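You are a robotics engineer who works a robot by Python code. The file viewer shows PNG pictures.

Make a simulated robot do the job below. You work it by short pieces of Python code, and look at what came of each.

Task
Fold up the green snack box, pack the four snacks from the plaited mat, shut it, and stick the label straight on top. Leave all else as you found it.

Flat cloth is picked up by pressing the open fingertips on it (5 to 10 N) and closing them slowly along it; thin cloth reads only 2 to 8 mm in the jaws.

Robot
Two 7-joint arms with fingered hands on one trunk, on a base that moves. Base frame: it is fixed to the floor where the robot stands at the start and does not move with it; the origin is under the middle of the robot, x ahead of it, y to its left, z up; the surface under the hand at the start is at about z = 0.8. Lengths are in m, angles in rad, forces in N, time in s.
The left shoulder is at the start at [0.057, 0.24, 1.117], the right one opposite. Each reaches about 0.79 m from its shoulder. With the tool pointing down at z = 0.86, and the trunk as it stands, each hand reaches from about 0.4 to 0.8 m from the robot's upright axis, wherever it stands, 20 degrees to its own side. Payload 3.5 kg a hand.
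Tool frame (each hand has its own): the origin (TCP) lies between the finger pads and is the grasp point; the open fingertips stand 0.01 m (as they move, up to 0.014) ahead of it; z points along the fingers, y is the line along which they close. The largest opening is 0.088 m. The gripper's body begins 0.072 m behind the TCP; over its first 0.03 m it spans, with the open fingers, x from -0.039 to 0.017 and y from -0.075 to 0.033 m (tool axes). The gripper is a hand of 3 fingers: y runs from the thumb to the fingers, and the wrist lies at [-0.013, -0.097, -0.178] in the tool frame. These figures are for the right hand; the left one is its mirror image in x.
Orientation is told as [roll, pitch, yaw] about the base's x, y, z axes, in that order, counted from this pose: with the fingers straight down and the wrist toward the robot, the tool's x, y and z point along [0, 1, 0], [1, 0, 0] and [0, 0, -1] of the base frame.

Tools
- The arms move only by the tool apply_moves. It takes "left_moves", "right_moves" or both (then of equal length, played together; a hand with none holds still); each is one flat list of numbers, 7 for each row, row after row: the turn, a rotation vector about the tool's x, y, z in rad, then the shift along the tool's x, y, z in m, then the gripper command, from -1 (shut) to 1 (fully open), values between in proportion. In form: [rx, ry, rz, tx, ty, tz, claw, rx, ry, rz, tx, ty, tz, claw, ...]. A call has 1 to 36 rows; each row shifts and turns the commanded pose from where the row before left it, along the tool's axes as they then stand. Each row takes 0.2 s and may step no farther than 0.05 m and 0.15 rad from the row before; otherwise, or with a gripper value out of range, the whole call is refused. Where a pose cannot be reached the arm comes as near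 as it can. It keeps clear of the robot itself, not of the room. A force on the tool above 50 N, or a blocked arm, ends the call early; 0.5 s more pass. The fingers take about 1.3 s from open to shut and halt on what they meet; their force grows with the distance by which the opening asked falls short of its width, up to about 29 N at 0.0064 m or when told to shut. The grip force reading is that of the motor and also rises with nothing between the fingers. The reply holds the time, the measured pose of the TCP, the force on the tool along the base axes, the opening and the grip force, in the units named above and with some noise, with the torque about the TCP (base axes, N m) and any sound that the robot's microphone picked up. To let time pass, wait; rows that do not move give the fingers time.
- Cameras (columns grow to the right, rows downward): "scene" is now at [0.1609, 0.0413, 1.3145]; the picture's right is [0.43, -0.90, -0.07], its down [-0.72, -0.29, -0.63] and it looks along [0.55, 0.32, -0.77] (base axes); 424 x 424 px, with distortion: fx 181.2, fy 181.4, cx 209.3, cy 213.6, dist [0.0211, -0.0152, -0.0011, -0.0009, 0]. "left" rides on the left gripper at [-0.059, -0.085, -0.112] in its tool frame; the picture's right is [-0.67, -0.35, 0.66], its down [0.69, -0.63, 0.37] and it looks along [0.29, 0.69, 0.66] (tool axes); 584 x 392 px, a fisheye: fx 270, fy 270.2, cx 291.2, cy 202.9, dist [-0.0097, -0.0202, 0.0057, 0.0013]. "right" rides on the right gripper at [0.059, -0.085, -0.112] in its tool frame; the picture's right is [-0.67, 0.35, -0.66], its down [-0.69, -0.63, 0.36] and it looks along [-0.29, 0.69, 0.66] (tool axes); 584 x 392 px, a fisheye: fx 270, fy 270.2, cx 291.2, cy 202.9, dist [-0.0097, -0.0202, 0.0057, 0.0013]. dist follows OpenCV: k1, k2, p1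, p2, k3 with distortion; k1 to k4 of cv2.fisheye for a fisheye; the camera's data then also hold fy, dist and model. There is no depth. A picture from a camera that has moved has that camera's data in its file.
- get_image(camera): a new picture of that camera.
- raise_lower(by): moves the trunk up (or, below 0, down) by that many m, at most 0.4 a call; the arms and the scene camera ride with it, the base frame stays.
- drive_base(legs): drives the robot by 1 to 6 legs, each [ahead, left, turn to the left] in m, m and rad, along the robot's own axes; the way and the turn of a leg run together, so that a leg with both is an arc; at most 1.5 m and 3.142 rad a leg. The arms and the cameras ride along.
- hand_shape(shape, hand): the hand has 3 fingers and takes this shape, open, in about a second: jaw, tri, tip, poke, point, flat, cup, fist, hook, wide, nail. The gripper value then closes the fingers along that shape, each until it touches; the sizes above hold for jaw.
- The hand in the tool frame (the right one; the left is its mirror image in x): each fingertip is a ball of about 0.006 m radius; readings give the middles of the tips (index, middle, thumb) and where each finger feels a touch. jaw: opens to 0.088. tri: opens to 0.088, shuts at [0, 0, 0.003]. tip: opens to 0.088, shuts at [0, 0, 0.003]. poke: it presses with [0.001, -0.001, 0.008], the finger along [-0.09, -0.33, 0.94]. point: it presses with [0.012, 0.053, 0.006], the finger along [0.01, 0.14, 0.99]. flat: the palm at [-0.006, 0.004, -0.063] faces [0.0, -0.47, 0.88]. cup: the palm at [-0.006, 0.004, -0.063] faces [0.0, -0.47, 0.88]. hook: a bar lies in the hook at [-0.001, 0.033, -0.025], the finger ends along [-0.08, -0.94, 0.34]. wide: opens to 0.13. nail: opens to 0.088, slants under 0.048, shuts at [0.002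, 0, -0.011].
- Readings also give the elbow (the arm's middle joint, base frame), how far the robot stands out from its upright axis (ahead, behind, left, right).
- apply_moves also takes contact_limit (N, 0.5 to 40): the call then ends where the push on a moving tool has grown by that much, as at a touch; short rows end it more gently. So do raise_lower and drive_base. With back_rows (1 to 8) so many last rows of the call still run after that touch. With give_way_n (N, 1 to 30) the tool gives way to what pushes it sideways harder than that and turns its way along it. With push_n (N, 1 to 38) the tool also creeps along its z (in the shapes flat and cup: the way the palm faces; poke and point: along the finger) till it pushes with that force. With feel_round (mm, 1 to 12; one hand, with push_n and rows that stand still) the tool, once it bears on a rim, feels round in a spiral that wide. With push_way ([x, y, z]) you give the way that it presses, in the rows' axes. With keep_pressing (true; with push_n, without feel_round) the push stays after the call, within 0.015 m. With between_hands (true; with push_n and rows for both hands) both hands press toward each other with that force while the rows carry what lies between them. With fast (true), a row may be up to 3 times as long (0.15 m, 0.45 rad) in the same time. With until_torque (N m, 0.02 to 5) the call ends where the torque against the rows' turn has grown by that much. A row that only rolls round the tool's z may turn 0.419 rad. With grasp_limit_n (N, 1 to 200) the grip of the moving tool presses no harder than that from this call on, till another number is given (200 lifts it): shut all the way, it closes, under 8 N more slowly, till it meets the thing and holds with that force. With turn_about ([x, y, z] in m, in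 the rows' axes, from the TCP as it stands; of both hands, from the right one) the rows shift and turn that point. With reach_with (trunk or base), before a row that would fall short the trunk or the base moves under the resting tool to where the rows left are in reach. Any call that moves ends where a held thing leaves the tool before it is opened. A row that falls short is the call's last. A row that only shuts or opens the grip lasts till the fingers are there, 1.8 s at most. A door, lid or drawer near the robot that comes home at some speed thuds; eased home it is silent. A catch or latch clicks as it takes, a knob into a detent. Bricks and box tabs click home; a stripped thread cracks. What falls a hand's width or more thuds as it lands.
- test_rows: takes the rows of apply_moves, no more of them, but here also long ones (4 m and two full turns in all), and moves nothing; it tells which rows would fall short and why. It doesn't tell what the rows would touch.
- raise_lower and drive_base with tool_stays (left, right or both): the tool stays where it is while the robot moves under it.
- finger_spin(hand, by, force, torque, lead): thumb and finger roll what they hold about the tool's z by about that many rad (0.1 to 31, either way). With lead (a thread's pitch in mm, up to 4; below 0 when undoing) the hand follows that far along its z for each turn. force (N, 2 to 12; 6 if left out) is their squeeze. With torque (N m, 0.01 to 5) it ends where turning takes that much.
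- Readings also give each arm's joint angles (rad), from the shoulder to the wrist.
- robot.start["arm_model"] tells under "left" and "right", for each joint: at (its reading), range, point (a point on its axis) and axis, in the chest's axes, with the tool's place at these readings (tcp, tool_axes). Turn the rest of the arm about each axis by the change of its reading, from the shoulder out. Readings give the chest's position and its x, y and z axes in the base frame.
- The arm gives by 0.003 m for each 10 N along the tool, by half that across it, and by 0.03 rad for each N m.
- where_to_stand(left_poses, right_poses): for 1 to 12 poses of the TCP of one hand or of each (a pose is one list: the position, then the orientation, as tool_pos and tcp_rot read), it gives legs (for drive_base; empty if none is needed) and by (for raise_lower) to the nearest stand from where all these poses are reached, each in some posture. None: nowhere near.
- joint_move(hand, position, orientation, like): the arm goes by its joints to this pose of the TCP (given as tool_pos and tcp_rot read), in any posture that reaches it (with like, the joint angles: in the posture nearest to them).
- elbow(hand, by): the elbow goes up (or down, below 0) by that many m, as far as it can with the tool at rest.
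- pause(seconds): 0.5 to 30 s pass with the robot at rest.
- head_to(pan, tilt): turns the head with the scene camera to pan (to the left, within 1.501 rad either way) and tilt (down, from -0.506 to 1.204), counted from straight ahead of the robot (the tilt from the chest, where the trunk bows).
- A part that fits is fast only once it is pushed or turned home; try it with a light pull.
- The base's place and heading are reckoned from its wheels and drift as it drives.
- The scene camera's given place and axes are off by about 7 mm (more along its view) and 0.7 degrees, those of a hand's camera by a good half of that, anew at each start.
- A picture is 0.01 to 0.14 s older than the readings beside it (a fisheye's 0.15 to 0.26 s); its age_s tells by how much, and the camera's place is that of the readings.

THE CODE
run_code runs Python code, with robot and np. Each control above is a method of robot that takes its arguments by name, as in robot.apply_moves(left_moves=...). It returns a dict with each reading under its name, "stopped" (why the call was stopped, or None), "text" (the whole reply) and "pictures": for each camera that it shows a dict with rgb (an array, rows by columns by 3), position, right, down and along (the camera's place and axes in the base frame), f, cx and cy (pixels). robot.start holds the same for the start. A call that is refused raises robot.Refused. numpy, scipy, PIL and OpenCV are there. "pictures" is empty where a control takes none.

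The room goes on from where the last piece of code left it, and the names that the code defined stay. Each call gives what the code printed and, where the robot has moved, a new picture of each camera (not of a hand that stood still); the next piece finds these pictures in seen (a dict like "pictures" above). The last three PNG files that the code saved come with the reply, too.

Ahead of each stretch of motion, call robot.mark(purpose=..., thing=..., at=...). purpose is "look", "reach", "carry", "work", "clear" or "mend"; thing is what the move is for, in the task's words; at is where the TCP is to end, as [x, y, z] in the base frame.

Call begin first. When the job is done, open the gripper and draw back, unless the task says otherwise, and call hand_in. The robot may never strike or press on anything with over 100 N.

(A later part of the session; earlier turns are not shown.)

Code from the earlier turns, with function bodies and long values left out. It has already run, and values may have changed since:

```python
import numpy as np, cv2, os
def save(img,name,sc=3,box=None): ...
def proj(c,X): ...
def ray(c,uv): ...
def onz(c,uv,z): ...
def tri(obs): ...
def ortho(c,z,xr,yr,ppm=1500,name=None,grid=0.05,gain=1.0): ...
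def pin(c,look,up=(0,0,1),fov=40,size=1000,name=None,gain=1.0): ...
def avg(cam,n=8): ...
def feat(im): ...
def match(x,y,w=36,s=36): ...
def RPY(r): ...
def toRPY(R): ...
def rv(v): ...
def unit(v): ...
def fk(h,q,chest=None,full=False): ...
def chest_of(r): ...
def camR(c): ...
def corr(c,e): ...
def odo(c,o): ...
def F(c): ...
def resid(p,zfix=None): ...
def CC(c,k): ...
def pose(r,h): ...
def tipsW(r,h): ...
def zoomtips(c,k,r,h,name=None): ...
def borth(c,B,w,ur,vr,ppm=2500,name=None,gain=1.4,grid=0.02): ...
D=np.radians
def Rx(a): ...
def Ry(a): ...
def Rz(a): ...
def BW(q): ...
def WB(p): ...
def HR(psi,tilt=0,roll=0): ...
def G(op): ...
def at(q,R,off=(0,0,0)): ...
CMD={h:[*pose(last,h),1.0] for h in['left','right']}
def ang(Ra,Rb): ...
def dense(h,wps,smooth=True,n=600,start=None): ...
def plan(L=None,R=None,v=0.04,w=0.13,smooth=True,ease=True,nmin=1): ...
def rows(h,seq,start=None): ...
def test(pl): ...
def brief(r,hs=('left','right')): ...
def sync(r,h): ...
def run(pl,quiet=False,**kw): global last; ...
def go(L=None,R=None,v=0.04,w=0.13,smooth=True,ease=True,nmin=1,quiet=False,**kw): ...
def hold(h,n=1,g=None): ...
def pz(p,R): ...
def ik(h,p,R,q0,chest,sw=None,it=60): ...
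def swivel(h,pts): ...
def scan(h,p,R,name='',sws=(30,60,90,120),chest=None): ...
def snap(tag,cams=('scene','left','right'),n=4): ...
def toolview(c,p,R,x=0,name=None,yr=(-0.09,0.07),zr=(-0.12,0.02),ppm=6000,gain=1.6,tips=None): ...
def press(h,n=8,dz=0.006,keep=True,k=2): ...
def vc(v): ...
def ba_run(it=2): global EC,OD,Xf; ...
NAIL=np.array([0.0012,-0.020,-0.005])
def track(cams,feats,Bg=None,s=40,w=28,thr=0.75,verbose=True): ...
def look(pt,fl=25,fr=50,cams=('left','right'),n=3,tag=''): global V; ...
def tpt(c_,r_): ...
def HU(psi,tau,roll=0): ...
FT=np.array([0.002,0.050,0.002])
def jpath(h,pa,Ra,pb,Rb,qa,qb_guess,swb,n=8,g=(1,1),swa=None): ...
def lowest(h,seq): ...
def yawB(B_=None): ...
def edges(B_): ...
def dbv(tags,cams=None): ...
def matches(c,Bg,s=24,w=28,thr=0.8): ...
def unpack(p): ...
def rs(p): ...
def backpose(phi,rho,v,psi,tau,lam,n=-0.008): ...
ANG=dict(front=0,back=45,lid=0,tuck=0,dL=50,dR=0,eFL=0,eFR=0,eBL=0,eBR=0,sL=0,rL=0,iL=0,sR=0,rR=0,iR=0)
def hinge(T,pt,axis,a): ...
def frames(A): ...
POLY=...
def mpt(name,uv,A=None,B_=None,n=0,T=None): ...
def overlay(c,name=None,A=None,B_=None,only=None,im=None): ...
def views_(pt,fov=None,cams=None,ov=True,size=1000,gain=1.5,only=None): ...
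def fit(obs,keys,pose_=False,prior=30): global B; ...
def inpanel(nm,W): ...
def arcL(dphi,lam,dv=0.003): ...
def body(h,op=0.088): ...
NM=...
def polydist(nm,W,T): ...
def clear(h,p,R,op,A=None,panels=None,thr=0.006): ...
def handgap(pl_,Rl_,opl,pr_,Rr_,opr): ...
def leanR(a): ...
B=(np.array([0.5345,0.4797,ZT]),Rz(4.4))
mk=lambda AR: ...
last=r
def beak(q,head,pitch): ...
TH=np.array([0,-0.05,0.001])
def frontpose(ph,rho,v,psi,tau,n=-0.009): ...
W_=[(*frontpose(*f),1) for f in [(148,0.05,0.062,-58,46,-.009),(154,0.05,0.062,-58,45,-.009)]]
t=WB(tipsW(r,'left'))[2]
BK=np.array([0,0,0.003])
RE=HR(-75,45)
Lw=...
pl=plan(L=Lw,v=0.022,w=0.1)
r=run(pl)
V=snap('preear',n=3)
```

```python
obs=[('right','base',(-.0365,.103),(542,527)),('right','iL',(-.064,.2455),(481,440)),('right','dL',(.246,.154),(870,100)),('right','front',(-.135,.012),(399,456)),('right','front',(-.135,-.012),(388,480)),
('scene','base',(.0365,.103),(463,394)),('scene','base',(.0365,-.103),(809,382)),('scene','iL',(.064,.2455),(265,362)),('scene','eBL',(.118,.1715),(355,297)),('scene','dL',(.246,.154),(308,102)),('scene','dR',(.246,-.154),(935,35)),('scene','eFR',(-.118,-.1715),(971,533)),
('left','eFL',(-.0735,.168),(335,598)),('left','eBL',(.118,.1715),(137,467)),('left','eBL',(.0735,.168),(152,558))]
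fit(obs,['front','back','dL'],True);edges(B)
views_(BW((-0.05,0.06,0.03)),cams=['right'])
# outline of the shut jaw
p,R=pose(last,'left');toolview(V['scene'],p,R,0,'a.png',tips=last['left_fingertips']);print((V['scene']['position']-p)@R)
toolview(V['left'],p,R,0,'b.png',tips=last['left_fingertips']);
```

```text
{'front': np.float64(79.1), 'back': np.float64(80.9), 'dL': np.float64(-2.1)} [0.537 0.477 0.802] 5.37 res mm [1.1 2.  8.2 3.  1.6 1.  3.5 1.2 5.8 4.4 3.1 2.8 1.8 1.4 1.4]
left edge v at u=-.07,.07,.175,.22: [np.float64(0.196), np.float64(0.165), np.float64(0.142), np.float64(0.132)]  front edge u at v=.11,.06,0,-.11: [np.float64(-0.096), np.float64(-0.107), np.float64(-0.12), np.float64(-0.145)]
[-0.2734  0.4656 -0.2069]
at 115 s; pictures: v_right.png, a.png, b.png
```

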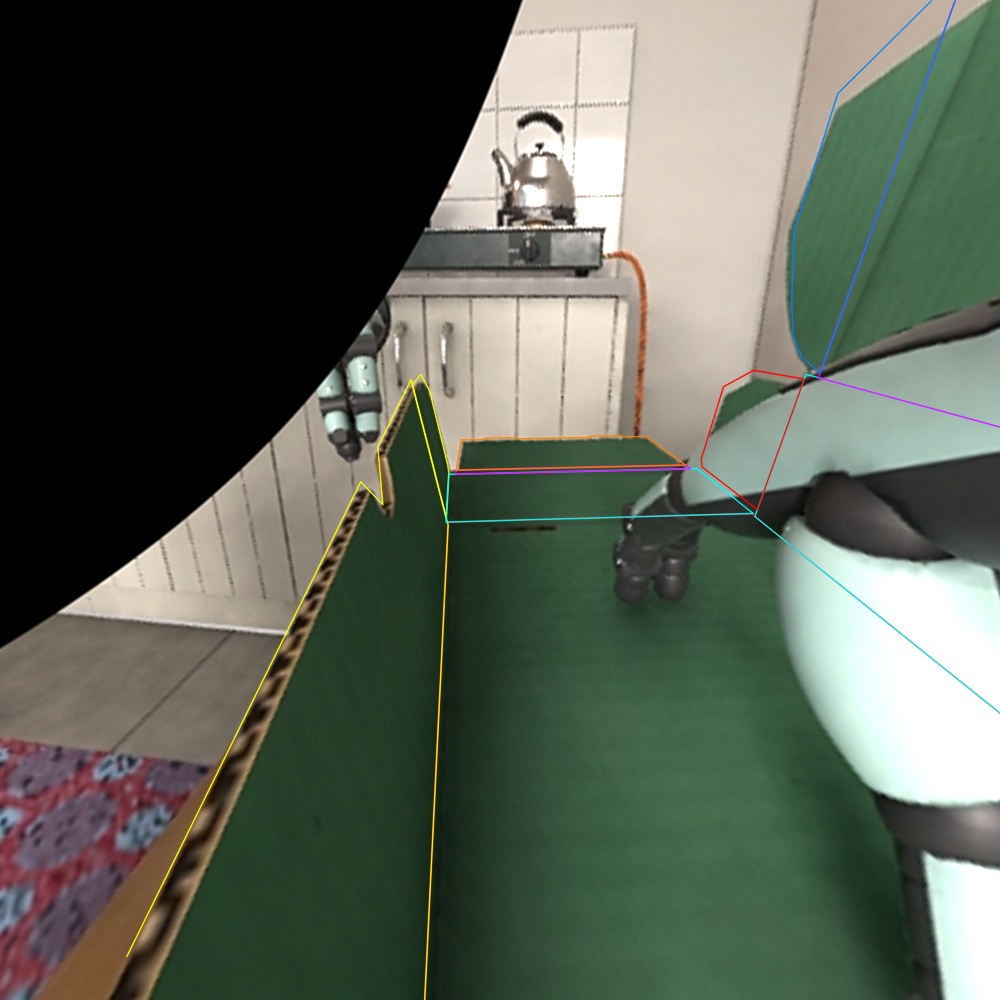

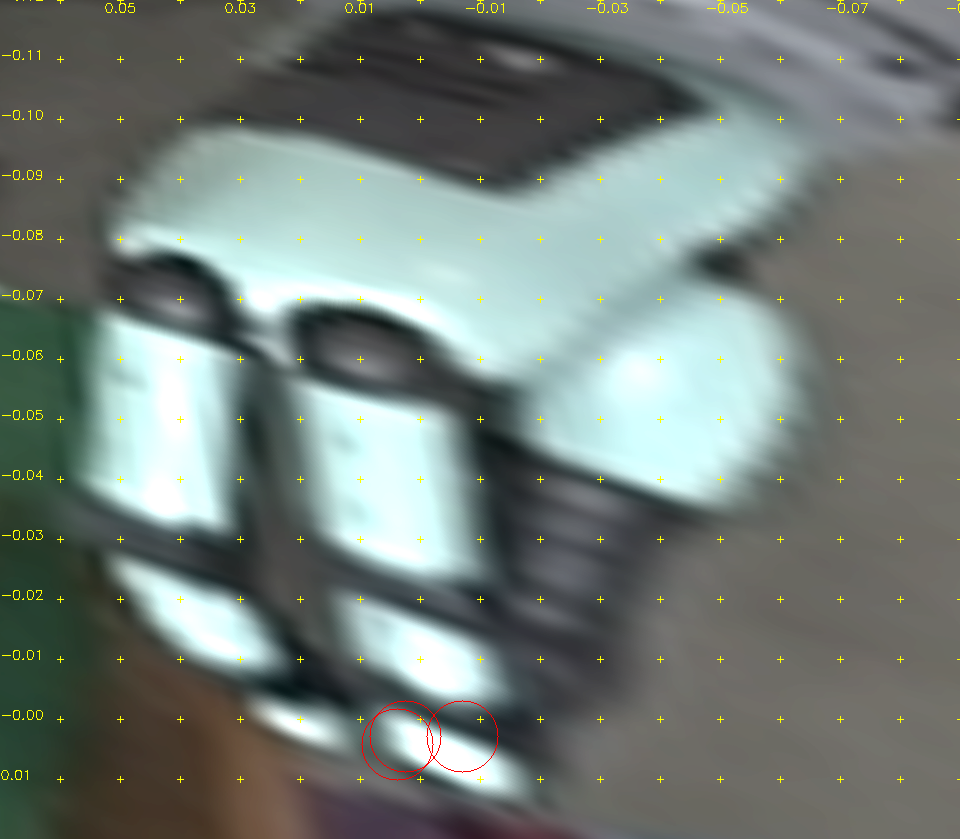

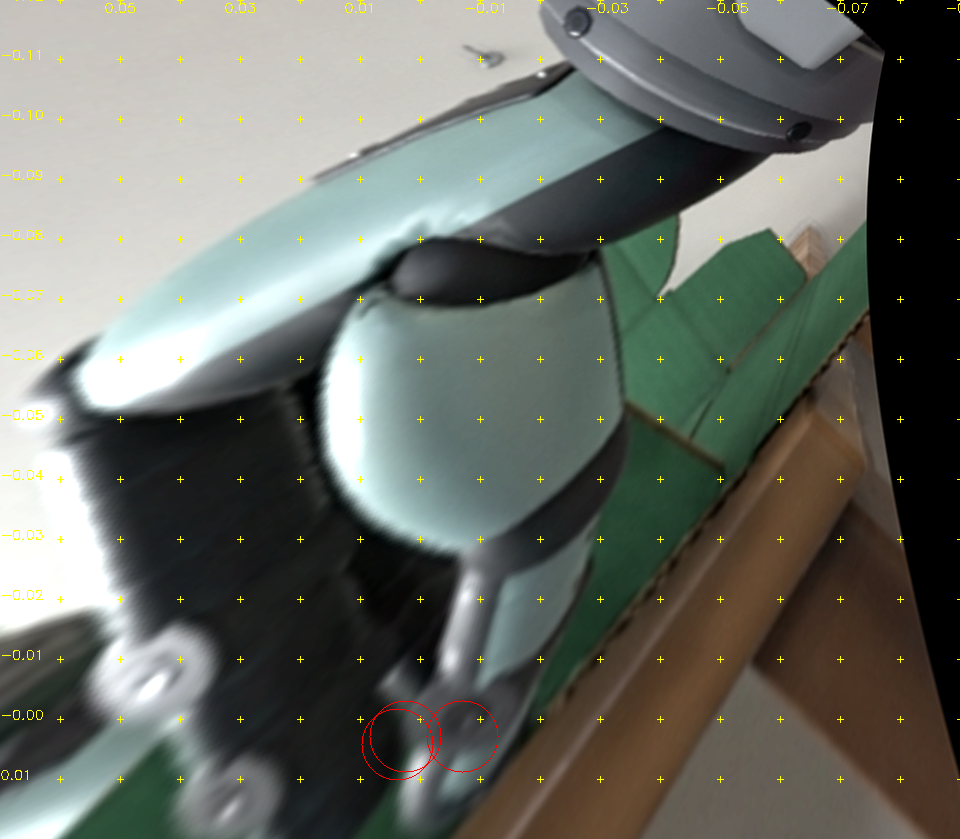

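```python
ANG['dL']=12;ANG['back']=79
_body=body
def body(h,op=0.088):
    P_,r_=_body(h,op)
    if op<0.004:
        s=1 if h=='right' else -1
        P_[0]=(.0045*s,.0035,.003);P_[1]=(-.009*s,.004,.004);P_[2]=(0,-.007,.003);P_[3]=(.007*s,.019,-.026);P_[4]=(-.012*s,.022,-.029);P_[16]=(-.010*s,.014,-.009);P_[17]=(.005*s,.012,-.008);P_[18]=(.009*s,.022,-.045);P_[19]=(-.013*s,.024,-.048);P_[15]=(0,-.018,-.012);P_[7]=(0,-.025,-.04)
    return P_,r_
def earpose(h,nm,eps,R,hh=0.03,r=0.046,gap=0.0):
    A=dict(ANG);A[nm]=eps;T=frames(A);su=-1 if nm[1]=='F' else 1;sv=1 if nm[2]=='L' else -1
    P_,r_=body(h,0)
    for d in np.arange(0.035,0.0,-0.0005):
        p=mpt(nm,(su*(0.07+hh),sv*(0.1065+r)),n=-d,T=T)-R@BK
        Rr,t=T[nm];q=(WB(p+P_@R.T)-t)@Rr
        if (polydist(nm,p+P_@R.T,T)-r_).min()<=gap: break
    return (p,R,-1)
EF=[earpose('left','eFL',e,HR(psi,45),gap=g_) for e,psi,g_ in [(0,-78,.006),(25,-80,0),(50,-82,0),(75,-84,0),(100,-85,0),(122,-85,0),(143,-85,0)]]
EB=[earpose('left','eBL',e,HR(psi,45),gap=g_) for e,psi,g_ in [(0,-82,.008),(25,-82,0),(50,-82,0),(75,-84,0),(100,-86,0),(122,-88,0),(143,-90,0)]]
pR,RR=pose(last,'right');CH=chest_of(last)
for nm,E_ in(('eFL',EF),('eBL',EB)):
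    for (p,R,g),e in zip(E_,(0,25,50,75,100,122,143)):
        A=dict(ANG);A[nm]=e
        if nm=='eBL':A['eFL']=80
        q,er,pts=ik('left',p,R,last['left_joint angles'],CH,D(50))
        print(nm,e,WB(p+R@BK),np.round(q[3:],2),clear('left',p,R,0,A,[k for k in POLY if k!=nm],thr=0.008),handgap(p,R,0,pR,RR,.13))
```

```text
eFL 0 [-0.1046  0.1525  0.0239] [ 1.85  2.53 -1.53 -0.98] [] mid-idx 131
eFL 25 [-0.0757  0.1573  0.0294] [ 1.74  2.58 -1.57 -0.97] [] mid-idx 120
eFL 50 [-0.0528  0.1502  0.0339] [ 1.66  2.6  -1.58 -0.97] [] mid-mDIP 106
eFL 75 [-0.0355  0.1314  0.0372] [ 1.61  2.6  -1.56 -0.98] [] mid-mDIP 83
eFL 100 [-0.0293  0.1093  0.0384] [ 1.62  2.57 -1.5  -0.99] [] mid-mPIP 61
eFL 122 [-0.0311  0.0923  0.0381] [ 1.65  2.53 -1.44 -1.  ] [] mid-mPIP 46
eFL 143 [-0.0387  0.0773  0.0366] [ 1.7   2.5  -1.38 -1.  ] [] mid-mPIP 39
eBL 0 [0.1057 0.1525 0.0236] [ 0.77  2.78 -1.78 -1.16] [] idx-mDIP 129
eBL 25 [0.0713 0.1552 0.0303] [ 1.05  2.73 -1.7  -1.09] [] idx-mDIP 113
eBL 50 [0.0506 0.1476 0.0343] [ 1.21  2.69 -1.63 -1.06] [] idx-mDIP 98
eBL 75 [0.0352 0.13   0.0373] [ 1.3   2.66 -1.6  -1.04] [] idx-mPIP 78
eBL 100 [0.0292 0.1103 0.0385] [ 1.34  2.65 -1.58 -1.03] [] idx-mPIP 58
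eBL 122 [0.0296 0.0948 0.0384] [ 1.33  2.65 -1.58 -1.04] [] idx-mPIP 43
eBL 143 [0.0356 0.0797 0.0372] [ 1.28  2.66 -1.6  -1.05] [] idx-mPIP 32
at 115 s; pictures: none, as the robot has not moved
```

```python
robot.mark(purpose="work",thing="green snack box: fold the front left ear in",at=[float(x) for x in EF[-1][0]])
r=go(L=EF[1:],v=0.016,w=0.1)
brief(r,('right',))
ANG['eFL']=135
V=snap('eFL',n=3);views_(BW((-0.04,0.08,0.03)),fov=dict(scene=35,right=60),cams=['scene','right'])
```

```text
t 117.9 stopped: None {}
  left tcpB [-0.0393  0.0805  0.036 ] err [-0.5  1.1 -2.7] 0.005 F [0.5 0.1 0.4] open 0.0003 21.5 elbow [0.1819, 0.7913, 0.8841]
    tipsB [[-0.0438, 0.0818, 0.0324], [-0.0302, 0.08, 0.0347], [-0.0383, 0.0773, 0.0428]] q [0.253, 0.696, -0.084, 1.714, 2.47, -1.41, -0.979]
   > right_touch: [-, [-0.0074, 0.075, -0.0068], [0.0001, -0.0707, -0.0082]]
   > left joints allow a turn about the tool's z of: [3.491, -0.873]
t 117.9 stopped: None {}
  right tcpB [-0.0018 -0.0279 -0.0062] err [1.  0.4 0.3] 0.006 F [-1.6 -0.7 11. ] open 0.1297 0.1 elbow [0.4325, 0.1001, 1.0393]
    tipsB [[-0.0081, 0.0414, 0.0073], [0.0057, 0.0425, 0.0063], [-0.0005, -0.0985, 0.0049]] q [1.4, 0.45, -1.358, 1.349, 1.967, -0.935, -0.435]
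   > right_touch: [-, [-0.0074, 0.075, -0.0068], [0.0001, -0.0707, -0.0082]]
   > left joints allow a turn about the tool's z of: [3.491, -0.873]
at 118 s; pictures: scene, left, v_scene.png, v_right.png
```

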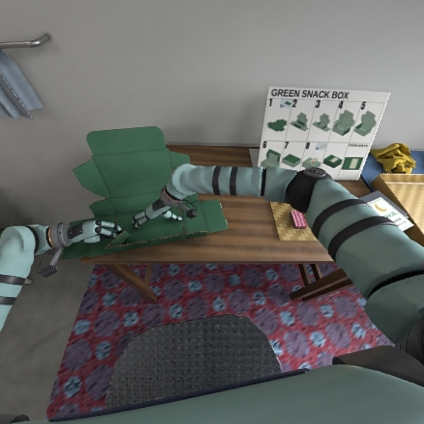

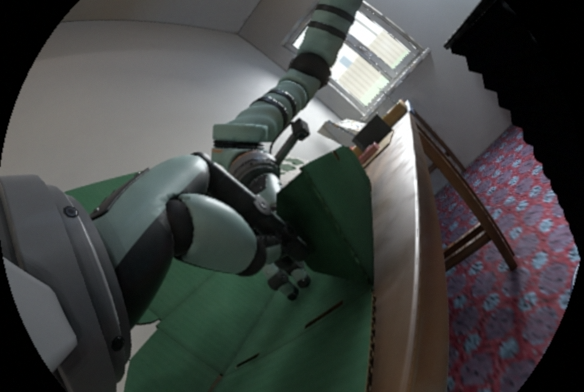

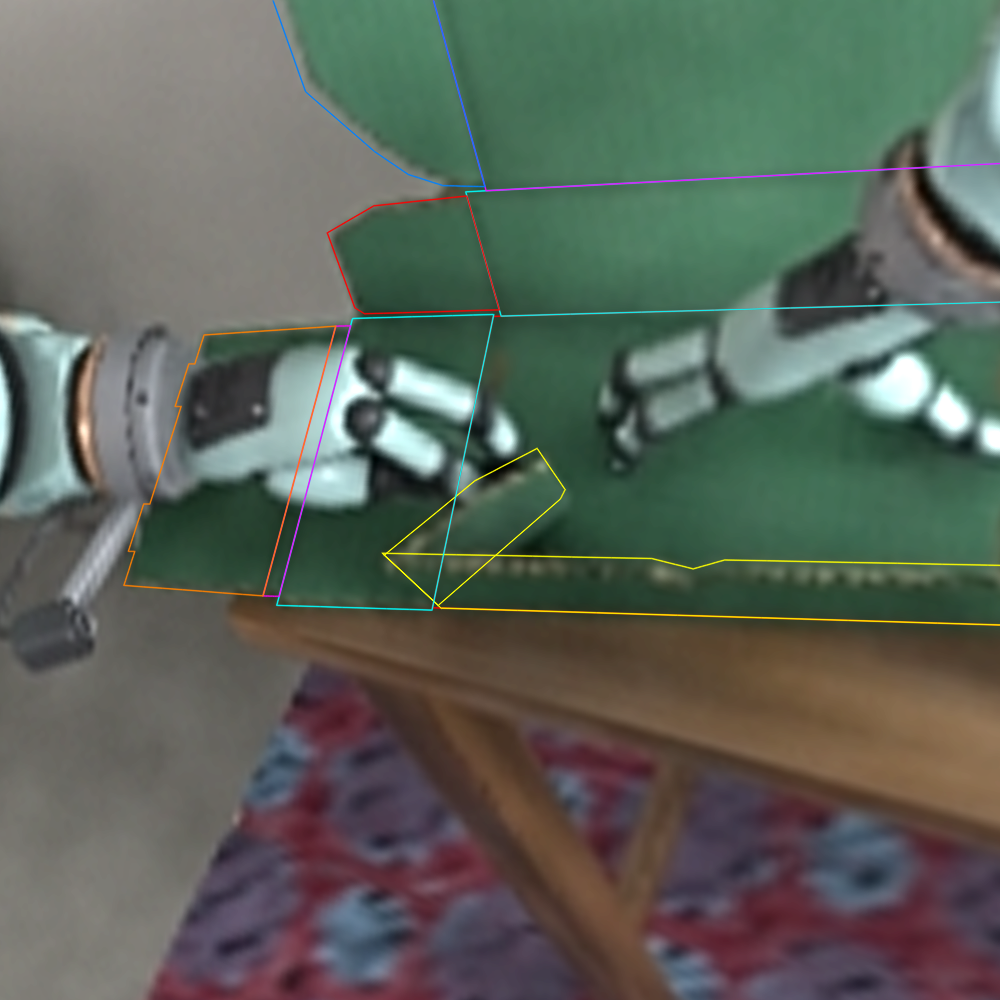

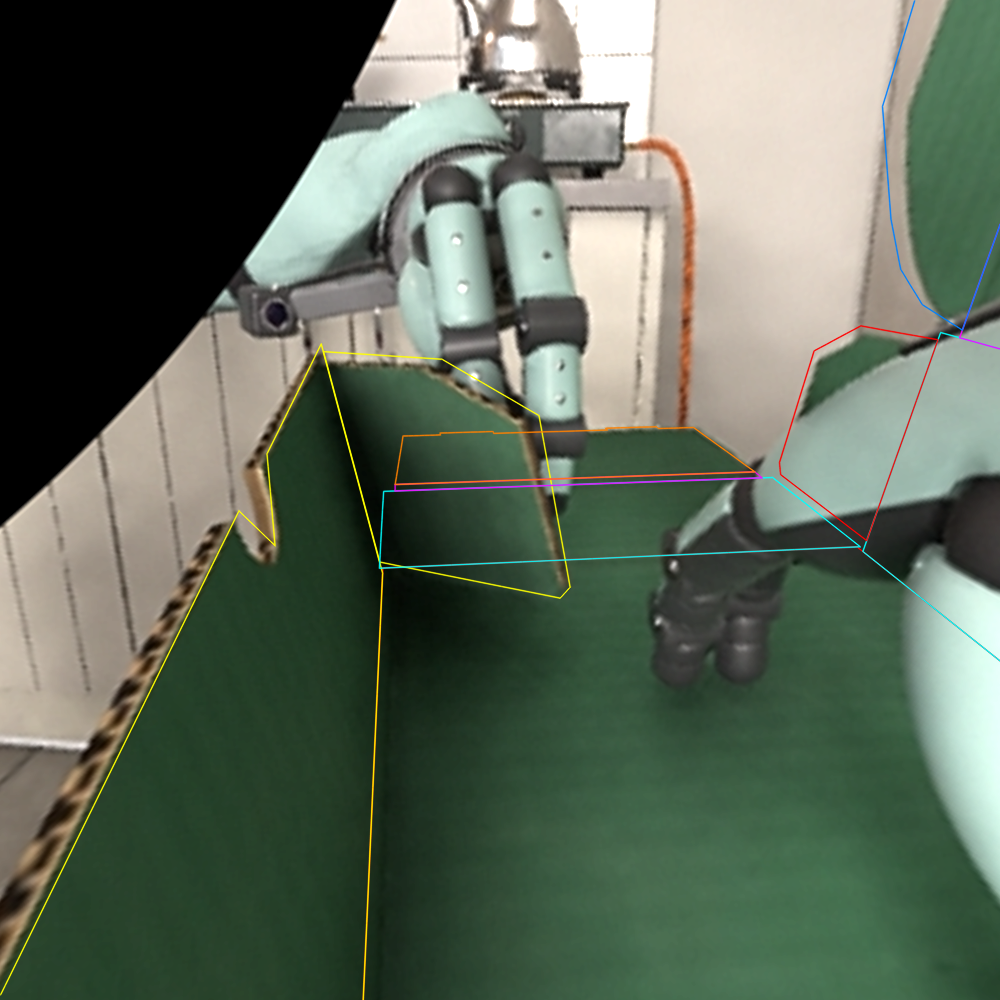

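```python
g0=G(0.004);Rm=HR(-83,45)
wg=lambda w,g:(w[0],w[1],g)
Lw=[wg(EF[5],-0.9),(at((-0.018,0.125,0.038),Rm,BK),Rm,-0.8),(at((0.01,0.168,0.036),Rm,BK),Rm,g0),(at((0.07,0.197,0.032),Rm,BK),Rm,g0),(at((0.108,0.185,0.028),Rm,BK),Rm,g0),(EB[0][0]+[0,0,0.003],EB[0][1],g0)]
robot.mark(purpose="reach",thing="green snack box: back left ear",at=[float(x) for x in Lw[-1][0]])
r=go(L=Lw,v=0.032,w=0.1);print(r['left_fingertips'])
robot.mark(purpose="work",thing="green snack box: fold the back left ear in",at=[float(x) for x in EB[-1][0]])
r=go(L=[(w[0]+[0,0,0.002],w[1],g0) for w in EB[1:]],v=0.016,w=0.1)
ANG.update(eFL=82,eBL=135)
V=snap('eBL',n=3);views_(BW((0.01,0.09,0.03)),fov=dict(scene=35,right=70),cams=['scene','right'])
```

```text
t 120.8 stopped: None {}
  left tcpB [0.1042 0.1545 0.0258] err [-1.1 -0.2 -3. ] 0.007 F [-1.  -0.9 -0.7] open 0.0025 0.0 elbow [0.3219, 0.7389, 0.9268]
    tipsB [[0.0984, 0.1573, 0.0231], [0.1133, 0.1534, 0.0268], [0.105, 0.1526, 0.0326]] q [0.757, 0.567, 0.173, 0.822, 2.487, -1.983, -0.969]
   > right_touch: [-, [-0.0076, 0.0739, -0.0058], [0.0003, -0.0711, -0.0085]]
   > left joints allow a turn about the tool's z of: [0.349, -3.142]
[[-0.0054, -0.0044, -0.0006], [0.0088, 0.0023, 0.0009], [0.0005, 0.0062, -0.0034]]
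t 123.5 stopped: None {}
  left tcpB [0.0358 0.0819 0.0388] err [ 0.2  0.1 -2.6] 0.006 F [0.4 0.2 1. ] open 0.0026 0.0 elbow [0.2718, 0.7327, 0.8811]
    tipsB [[0.0305, 0.0854, 0.0361], [0.0446, 0.0784, 0.0412], [0.0363, 0.0799, 0.0456]] q [0.557, 0.49, 0.087, 1.309, 2.461, -1.873, -0.812]
   > right_touch: [-, [-0.0081, 0.0742, -0.0059], [0.0025, -0.0705, -0.009]]
   > left joints allow a turn about the tool's z of: [0.698, -2.967]
at 124 s; pictures: scene, left, v_scene.png, v_right.png
```

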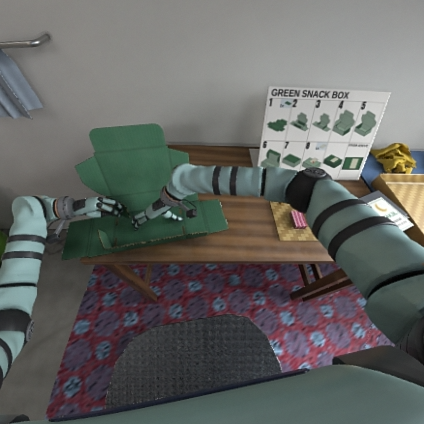

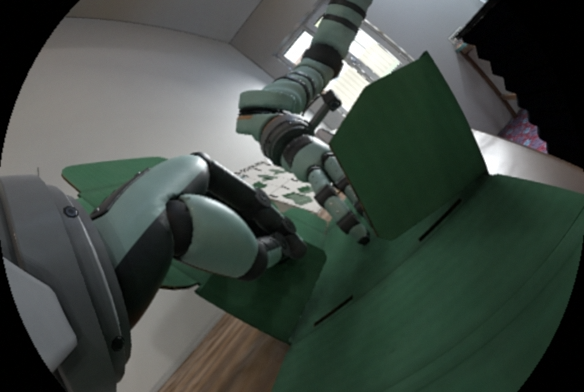

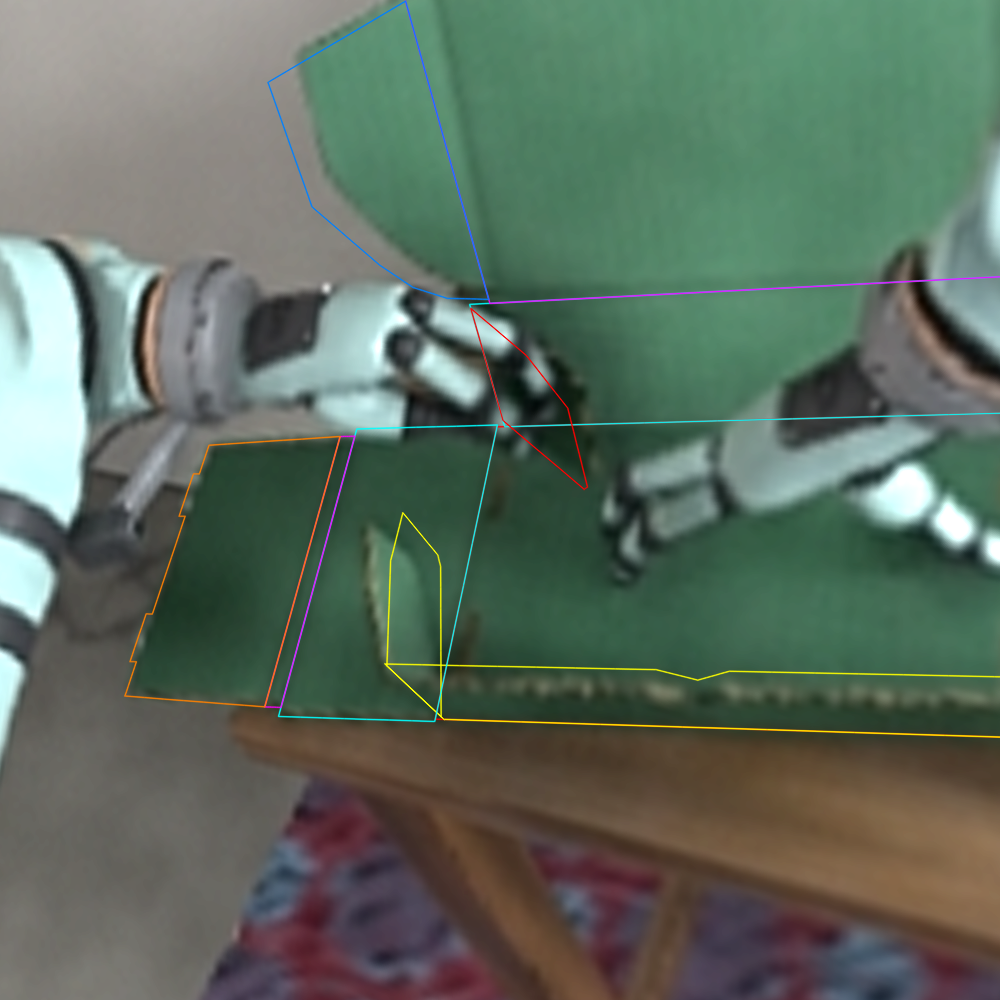

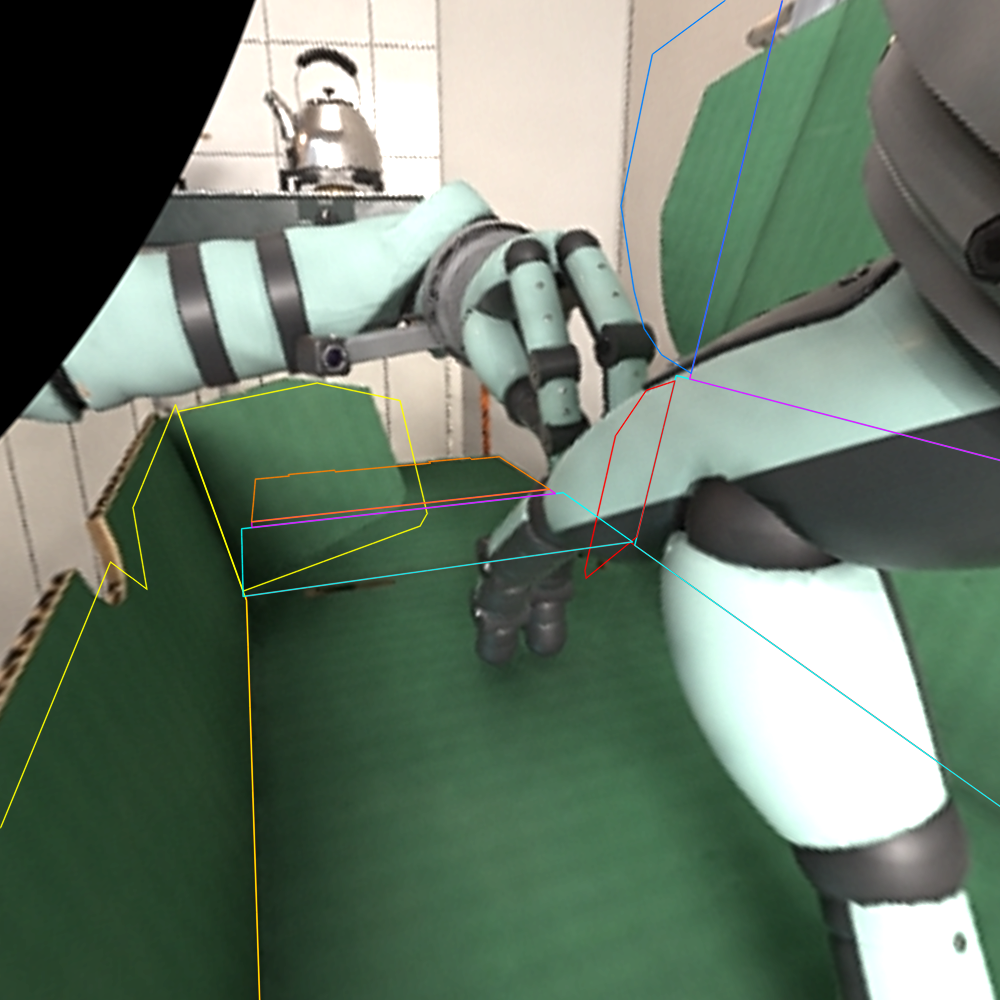

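```python
ANG.update(front=74,eFL=73,back=72)
views_(BW((-0.01,0.10,0.025)),fov=dict(left=85),cams=['left'],size=1200,gain=2.2)
```

```text
at 124 s; pictures: v_left.png
```

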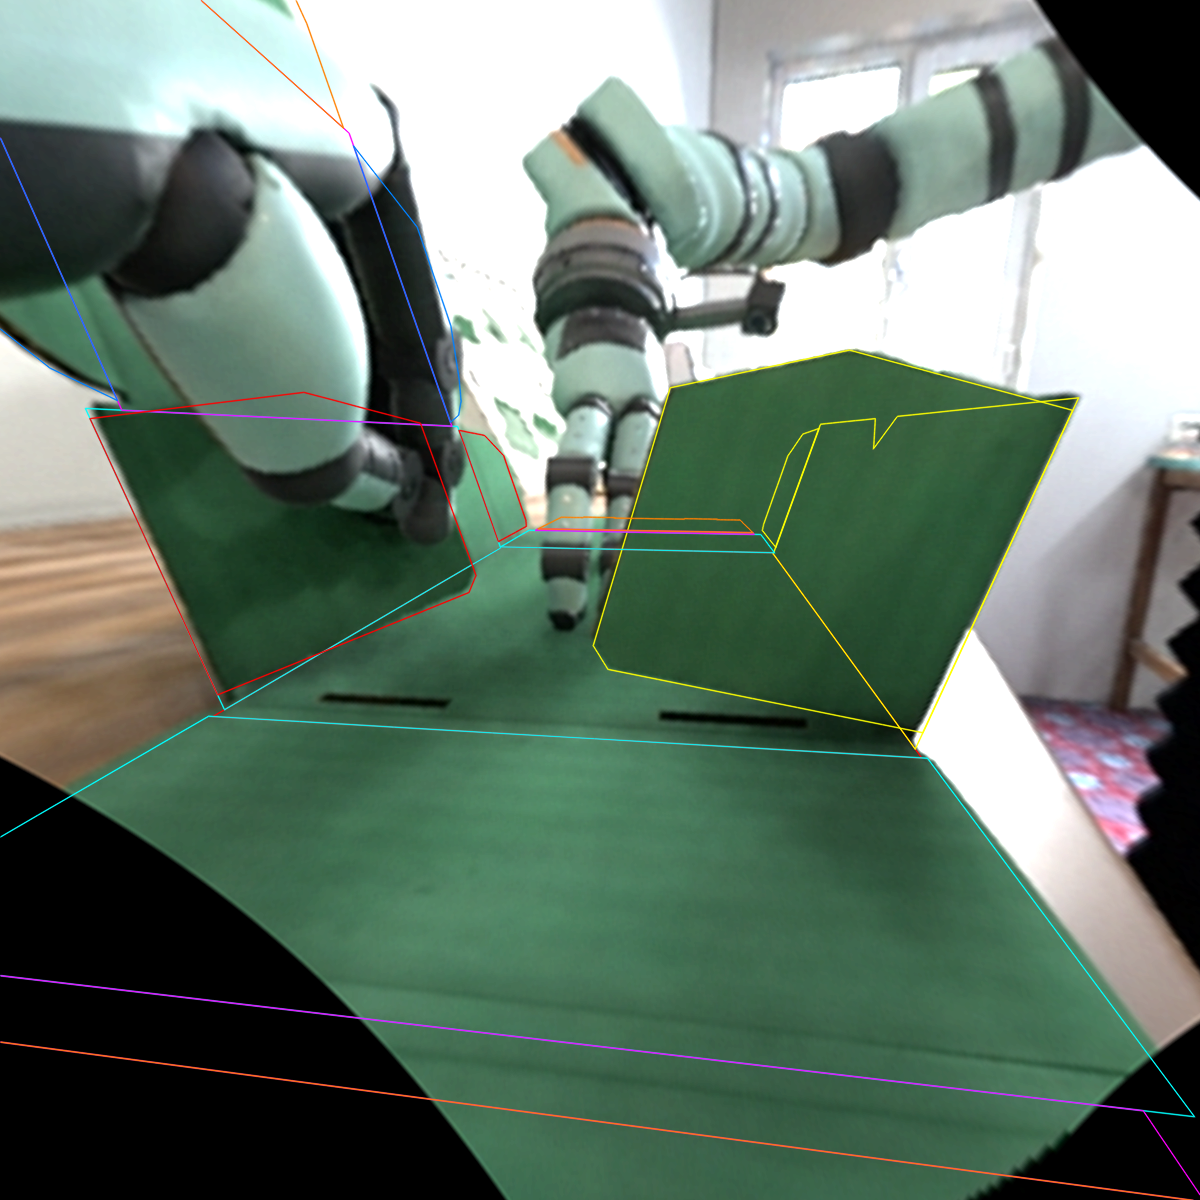

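```python
import inspect
V=snap('s',['scene','left','right'],1) if True else None
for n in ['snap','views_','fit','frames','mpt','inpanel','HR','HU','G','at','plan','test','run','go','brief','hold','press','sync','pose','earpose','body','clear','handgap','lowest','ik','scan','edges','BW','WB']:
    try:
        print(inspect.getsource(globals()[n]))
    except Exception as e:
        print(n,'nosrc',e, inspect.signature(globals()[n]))
print(ANG); print(B); print(FT,TH,BK,NAIL)
```

```text
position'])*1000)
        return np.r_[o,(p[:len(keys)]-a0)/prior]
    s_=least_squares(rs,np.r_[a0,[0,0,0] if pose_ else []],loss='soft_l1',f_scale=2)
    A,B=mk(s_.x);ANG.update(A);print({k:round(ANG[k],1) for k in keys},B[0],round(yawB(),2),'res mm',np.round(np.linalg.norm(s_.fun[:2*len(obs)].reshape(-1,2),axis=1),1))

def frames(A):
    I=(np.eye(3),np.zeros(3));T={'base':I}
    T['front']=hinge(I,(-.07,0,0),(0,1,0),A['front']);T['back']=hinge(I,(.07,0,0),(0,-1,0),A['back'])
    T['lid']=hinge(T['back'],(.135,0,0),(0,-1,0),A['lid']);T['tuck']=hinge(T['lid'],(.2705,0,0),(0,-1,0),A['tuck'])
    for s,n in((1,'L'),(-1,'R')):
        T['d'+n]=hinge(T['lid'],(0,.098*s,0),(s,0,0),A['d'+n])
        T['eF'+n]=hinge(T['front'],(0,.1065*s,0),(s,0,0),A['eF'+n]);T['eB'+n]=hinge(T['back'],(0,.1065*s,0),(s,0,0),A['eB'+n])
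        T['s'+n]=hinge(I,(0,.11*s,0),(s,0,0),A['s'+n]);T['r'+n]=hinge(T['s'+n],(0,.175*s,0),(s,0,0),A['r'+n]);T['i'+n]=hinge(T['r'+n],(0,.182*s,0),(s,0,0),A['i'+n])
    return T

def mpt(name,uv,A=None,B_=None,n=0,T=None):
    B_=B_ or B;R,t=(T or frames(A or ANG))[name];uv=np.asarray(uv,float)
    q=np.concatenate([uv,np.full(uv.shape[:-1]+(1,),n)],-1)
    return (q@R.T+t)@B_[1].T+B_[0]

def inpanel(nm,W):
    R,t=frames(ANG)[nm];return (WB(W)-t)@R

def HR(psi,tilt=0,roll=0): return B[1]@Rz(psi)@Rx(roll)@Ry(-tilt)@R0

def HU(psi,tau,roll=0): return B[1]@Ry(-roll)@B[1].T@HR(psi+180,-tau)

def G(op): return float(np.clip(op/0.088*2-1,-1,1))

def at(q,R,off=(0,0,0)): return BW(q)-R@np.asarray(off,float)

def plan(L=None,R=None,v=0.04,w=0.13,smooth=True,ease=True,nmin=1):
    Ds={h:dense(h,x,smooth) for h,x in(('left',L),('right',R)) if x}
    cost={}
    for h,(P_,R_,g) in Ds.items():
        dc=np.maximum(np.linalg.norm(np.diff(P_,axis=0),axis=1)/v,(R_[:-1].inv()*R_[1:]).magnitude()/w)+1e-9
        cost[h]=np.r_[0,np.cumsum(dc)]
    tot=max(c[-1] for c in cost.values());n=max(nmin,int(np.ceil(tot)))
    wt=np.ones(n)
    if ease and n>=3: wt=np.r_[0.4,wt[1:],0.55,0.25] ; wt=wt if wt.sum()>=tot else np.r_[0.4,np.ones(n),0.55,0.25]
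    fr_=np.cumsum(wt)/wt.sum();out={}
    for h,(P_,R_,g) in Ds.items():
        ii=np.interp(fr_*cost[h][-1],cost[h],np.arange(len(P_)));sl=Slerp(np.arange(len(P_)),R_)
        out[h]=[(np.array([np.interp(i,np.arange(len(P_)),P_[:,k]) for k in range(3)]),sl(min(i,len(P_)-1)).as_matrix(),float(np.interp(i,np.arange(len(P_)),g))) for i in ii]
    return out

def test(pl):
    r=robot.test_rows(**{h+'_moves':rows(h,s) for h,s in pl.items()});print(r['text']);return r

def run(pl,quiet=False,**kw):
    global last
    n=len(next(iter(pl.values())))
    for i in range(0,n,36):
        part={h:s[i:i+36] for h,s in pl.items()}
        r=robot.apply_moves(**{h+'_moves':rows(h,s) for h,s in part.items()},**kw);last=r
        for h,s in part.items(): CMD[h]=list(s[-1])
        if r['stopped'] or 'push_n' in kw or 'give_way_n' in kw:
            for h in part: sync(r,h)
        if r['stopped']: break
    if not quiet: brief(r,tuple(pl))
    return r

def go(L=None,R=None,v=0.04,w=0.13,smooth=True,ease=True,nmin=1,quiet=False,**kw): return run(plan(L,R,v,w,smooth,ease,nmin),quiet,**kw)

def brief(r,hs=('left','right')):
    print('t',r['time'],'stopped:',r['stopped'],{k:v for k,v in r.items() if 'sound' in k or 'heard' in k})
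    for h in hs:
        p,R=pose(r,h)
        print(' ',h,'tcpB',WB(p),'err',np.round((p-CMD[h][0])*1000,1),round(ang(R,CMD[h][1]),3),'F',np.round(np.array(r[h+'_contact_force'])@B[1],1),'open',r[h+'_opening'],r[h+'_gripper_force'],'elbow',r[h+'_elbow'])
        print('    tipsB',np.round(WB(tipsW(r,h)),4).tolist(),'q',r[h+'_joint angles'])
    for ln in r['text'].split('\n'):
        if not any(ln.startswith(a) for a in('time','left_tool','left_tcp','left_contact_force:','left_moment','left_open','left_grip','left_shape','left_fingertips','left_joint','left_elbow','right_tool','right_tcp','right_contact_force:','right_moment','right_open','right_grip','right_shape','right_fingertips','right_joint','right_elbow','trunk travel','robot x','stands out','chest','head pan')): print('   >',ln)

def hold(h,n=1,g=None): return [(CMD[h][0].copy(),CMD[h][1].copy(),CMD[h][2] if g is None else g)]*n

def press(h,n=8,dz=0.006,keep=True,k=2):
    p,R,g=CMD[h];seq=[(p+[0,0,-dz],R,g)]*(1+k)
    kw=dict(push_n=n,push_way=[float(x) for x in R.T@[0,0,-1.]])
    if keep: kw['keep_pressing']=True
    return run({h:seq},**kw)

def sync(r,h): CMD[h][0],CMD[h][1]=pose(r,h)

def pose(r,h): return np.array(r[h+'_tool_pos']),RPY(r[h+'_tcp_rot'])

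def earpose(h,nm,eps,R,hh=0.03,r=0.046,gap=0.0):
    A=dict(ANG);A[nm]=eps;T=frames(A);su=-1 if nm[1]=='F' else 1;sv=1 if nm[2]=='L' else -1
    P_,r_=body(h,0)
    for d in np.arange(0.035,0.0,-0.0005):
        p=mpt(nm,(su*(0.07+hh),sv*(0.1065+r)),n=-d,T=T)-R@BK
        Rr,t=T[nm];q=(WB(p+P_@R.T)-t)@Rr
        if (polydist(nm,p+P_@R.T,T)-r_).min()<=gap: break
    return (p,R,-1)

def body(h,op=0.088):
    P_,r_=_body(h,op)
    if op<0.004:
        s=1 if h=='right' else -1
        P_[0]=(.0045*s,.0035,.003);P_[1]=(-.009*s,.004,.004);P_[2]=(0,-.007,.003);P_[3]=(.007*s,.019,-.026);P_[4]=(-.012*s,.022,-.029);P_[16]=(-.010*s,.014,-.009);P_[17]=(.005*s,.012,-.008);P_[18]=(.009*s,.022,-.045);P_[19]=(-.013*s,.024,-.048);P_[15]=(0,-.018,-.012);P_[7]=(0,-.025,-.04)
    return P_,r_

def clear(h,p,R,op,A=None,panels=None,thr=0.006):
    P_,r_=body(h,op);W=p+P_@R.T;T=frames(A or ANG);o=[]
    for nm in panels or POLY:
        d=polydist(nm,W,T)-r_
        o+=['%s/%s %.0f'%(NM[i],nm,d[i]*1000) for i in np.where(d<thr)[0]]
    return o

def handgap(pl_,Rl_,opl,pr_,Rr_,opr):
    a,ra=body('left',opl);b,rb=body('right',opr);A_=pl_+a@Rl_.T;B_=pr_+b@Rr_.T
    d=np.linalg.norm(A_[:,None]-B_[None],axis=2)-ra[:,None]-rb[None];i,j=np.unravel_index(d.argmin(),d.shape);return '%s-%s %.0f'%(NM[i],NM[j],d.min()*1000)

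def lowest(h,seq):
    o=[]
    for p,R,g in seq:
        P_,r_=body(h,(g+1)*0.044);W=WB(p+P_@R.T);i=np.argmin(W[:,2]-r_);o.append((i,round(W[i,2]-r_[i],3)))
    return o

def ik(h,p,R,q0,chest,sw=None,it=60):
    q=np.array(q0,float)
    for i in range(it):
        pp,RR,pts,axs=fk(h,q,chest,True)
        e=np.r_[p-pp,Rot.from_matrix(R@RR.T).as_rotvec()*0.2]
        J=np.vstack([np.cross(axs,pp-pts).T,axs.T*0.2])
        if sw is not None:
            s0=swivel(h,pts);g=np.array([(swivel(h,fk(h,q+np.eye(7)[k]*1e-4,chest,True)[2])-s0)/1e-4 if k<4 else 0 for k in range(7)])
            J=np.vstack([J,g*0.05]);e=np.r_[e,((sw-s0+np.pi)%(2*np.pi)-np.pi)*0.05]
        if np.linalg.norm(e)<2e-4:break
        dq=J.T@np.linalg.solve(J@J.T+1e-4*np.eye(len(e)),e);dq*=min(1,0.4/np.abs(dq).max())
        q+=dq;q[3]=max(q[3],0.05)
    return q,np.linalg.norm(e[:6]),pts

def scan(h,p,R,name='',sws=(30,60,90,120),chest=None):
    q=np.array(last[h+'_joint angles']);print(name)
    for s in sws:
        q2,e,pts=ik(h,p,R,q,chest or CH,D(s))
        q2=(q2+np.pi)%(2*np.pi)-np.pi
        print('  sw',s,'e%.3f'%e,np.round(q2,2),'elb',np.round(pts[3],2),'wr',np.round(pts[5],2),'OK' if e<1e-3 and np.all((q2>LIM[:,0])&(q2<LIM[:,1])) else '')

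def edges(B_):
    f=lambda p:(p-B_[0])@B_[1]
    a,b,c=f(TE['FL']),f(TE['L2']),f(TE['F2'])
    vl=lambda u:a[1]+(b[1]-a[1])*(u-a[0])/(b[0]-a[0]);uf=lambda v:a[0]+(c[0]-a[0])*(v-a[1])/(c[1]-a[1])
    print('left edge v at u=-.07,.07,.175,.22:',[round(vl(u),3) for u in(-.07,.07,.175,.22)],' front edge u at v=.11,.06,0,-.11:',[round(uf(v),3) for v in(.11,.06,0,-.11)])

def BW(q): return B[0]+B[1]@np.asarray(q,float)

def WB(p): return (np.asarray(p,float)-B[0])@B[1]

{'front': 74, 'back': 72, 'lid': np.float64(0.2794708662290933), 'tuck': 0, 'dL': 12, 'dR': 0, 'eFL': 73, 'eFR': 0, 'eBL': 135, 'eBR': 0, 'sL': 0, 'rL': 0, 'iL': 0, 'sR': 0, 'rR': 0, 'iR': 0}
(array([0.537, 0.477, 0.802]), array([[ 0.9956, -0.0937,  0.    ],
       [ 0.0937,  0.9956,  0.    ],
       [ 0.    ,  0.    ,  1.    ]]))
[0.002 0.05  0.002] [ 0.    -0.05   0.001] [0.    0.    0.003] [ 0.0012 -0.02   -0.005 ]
at 124 s; pictures: none, as the robot has not moved
```

```python
print(NM); print({k:np.round(v,4).tolist() for k,v in POLY.items()})
from PIL import Image
for k in V: Image.fromarray(np.clip(V[k]['rgb'],0,255).astype(np.uint8)).resize((V[k]['rgb'].shape[1]*2,V[k]['rgb'].shape[0]*2),Image.LANCZOS).save(f'raw_{k}.png')
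```

```text
['idx', 'mid', 'thumb', 'iPIP', 'mPIP', 'iMCP', 'mMCP', 'tMP', 'thenar', 'palm', 'heel', 'flange', 'wrist', 'cam', 'brk', 'tIP', 'mDIP', 'iDIP', 'iProx', 'mProx']
{'base': [[-0.07, -0.11], [0.07, -0.11], [0.07, 0.11], [-0.07, 0.11]], 'front': [[-0.07, -0.1065], [-0.135, -0.1065], [-0.135, -0.012], [-0.125, 0.0], [-0.135, 0.012], [-0.135, 0.1065], [-0.07, 0.1065]], 'back': [[0.07, -0.1065], [0.135, -0.1065], [0.135, 0.1065], [0.07, 0.1065]], 'lid': [[0.135, -0.098], [0.2705, -0.098], [0.2705, 0.098], [0.135, 0.098]], 'tuck': [[0.2705, -0.093], [0.313, -0.093], [0.325, -0.088], [0.33, -0.076], [0.33, 0.076], [0.325, 0.088], [0.313, 0.093], [0.2705, 0.093]], 'dL': [[0.137, 0.098], [0.141, 0.114], [0.149, 0.126], [0.162, 0.136], [0.193, 0.154], [0.246, 0.154], [0.265, 0.098]], 'eBL': [[0.0735, 0.1065], [0.0735, 0.168], [0.077, 0.1715], [0.118, 0.1715], [0.1305, 0.147], [0.133, 0.1065]], 'eFL': [[-0.0735, 0.1065], [-0.0735, 0.168], [-0.077, 0.1715], [-0.118, 0.1715], [-0.1305, 0.147], [-0.133, 0.1065]], 'sL': [[-0.071, 0.11], [-0.071, 0.175], [0.071, 0.175], [0.071, 0.11]], 'rL': [[-0.067, 0.175], [-0.067, 0.182], [0.067, 0.182], [0.067, 0.175]], 'iL': [[-0.067, 0.182], [-0.064, 0.2455], [-0.048, 0.2455], [-0.048, 0.2485], [-0.025, 0.2485], [-0.025, 0.2455], [0.025, 0.2455], [0.025, 0.2485], [0.048, 0.2485], [0.048, 0.2455], [0.064, 0.2455], [0.067, 0.182]], 'dR': [[0.137, -0.098], [0.141, -0.114], [0.149, -0.126], [0.162, -0.136], [0.193, -0.154], [0.246, -0.154], [0.265, -0.098]], 'eBR': [[0.0735, -0.1065], [0.0735, -0.168], [0.077, -0.1715], [0.118, -0.1715], [0.1305, -0.147], [0.133, -0.1065]], 'eFR': [[-0.0735, -0.1065], [-0.0735, -0.168], [-0.077, -0.1715], [-0.118, -0.1715], [-0.1305, -0.147], [-0.133, -0.1065]], 'sR': [[-0.071, -0.11], [-0.071, -0.175], [0.071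, -0.175], [0.071, -0.11]], 'rR': [[-0.067, -0.175], [-0.067, -0.182], [0.067, -0.182], [0.067, -0.175]], 'iR': [[-0.067, -0.182], [-0.064, -0.2455], [-0.048, -0.2455], [-0.048, -0.2485], [-0.025, -0.2485], [-0.025, -0.2455], [0.025, -0.2455], [0.025, -0.2485], [0.048, -0.2485], [0.048, -0.2455], [0.064, -0.2455], [0.067, -0.182]]}
at 124 s; pictures: raw_scene.png, raw_left.png, raw_right.png
```

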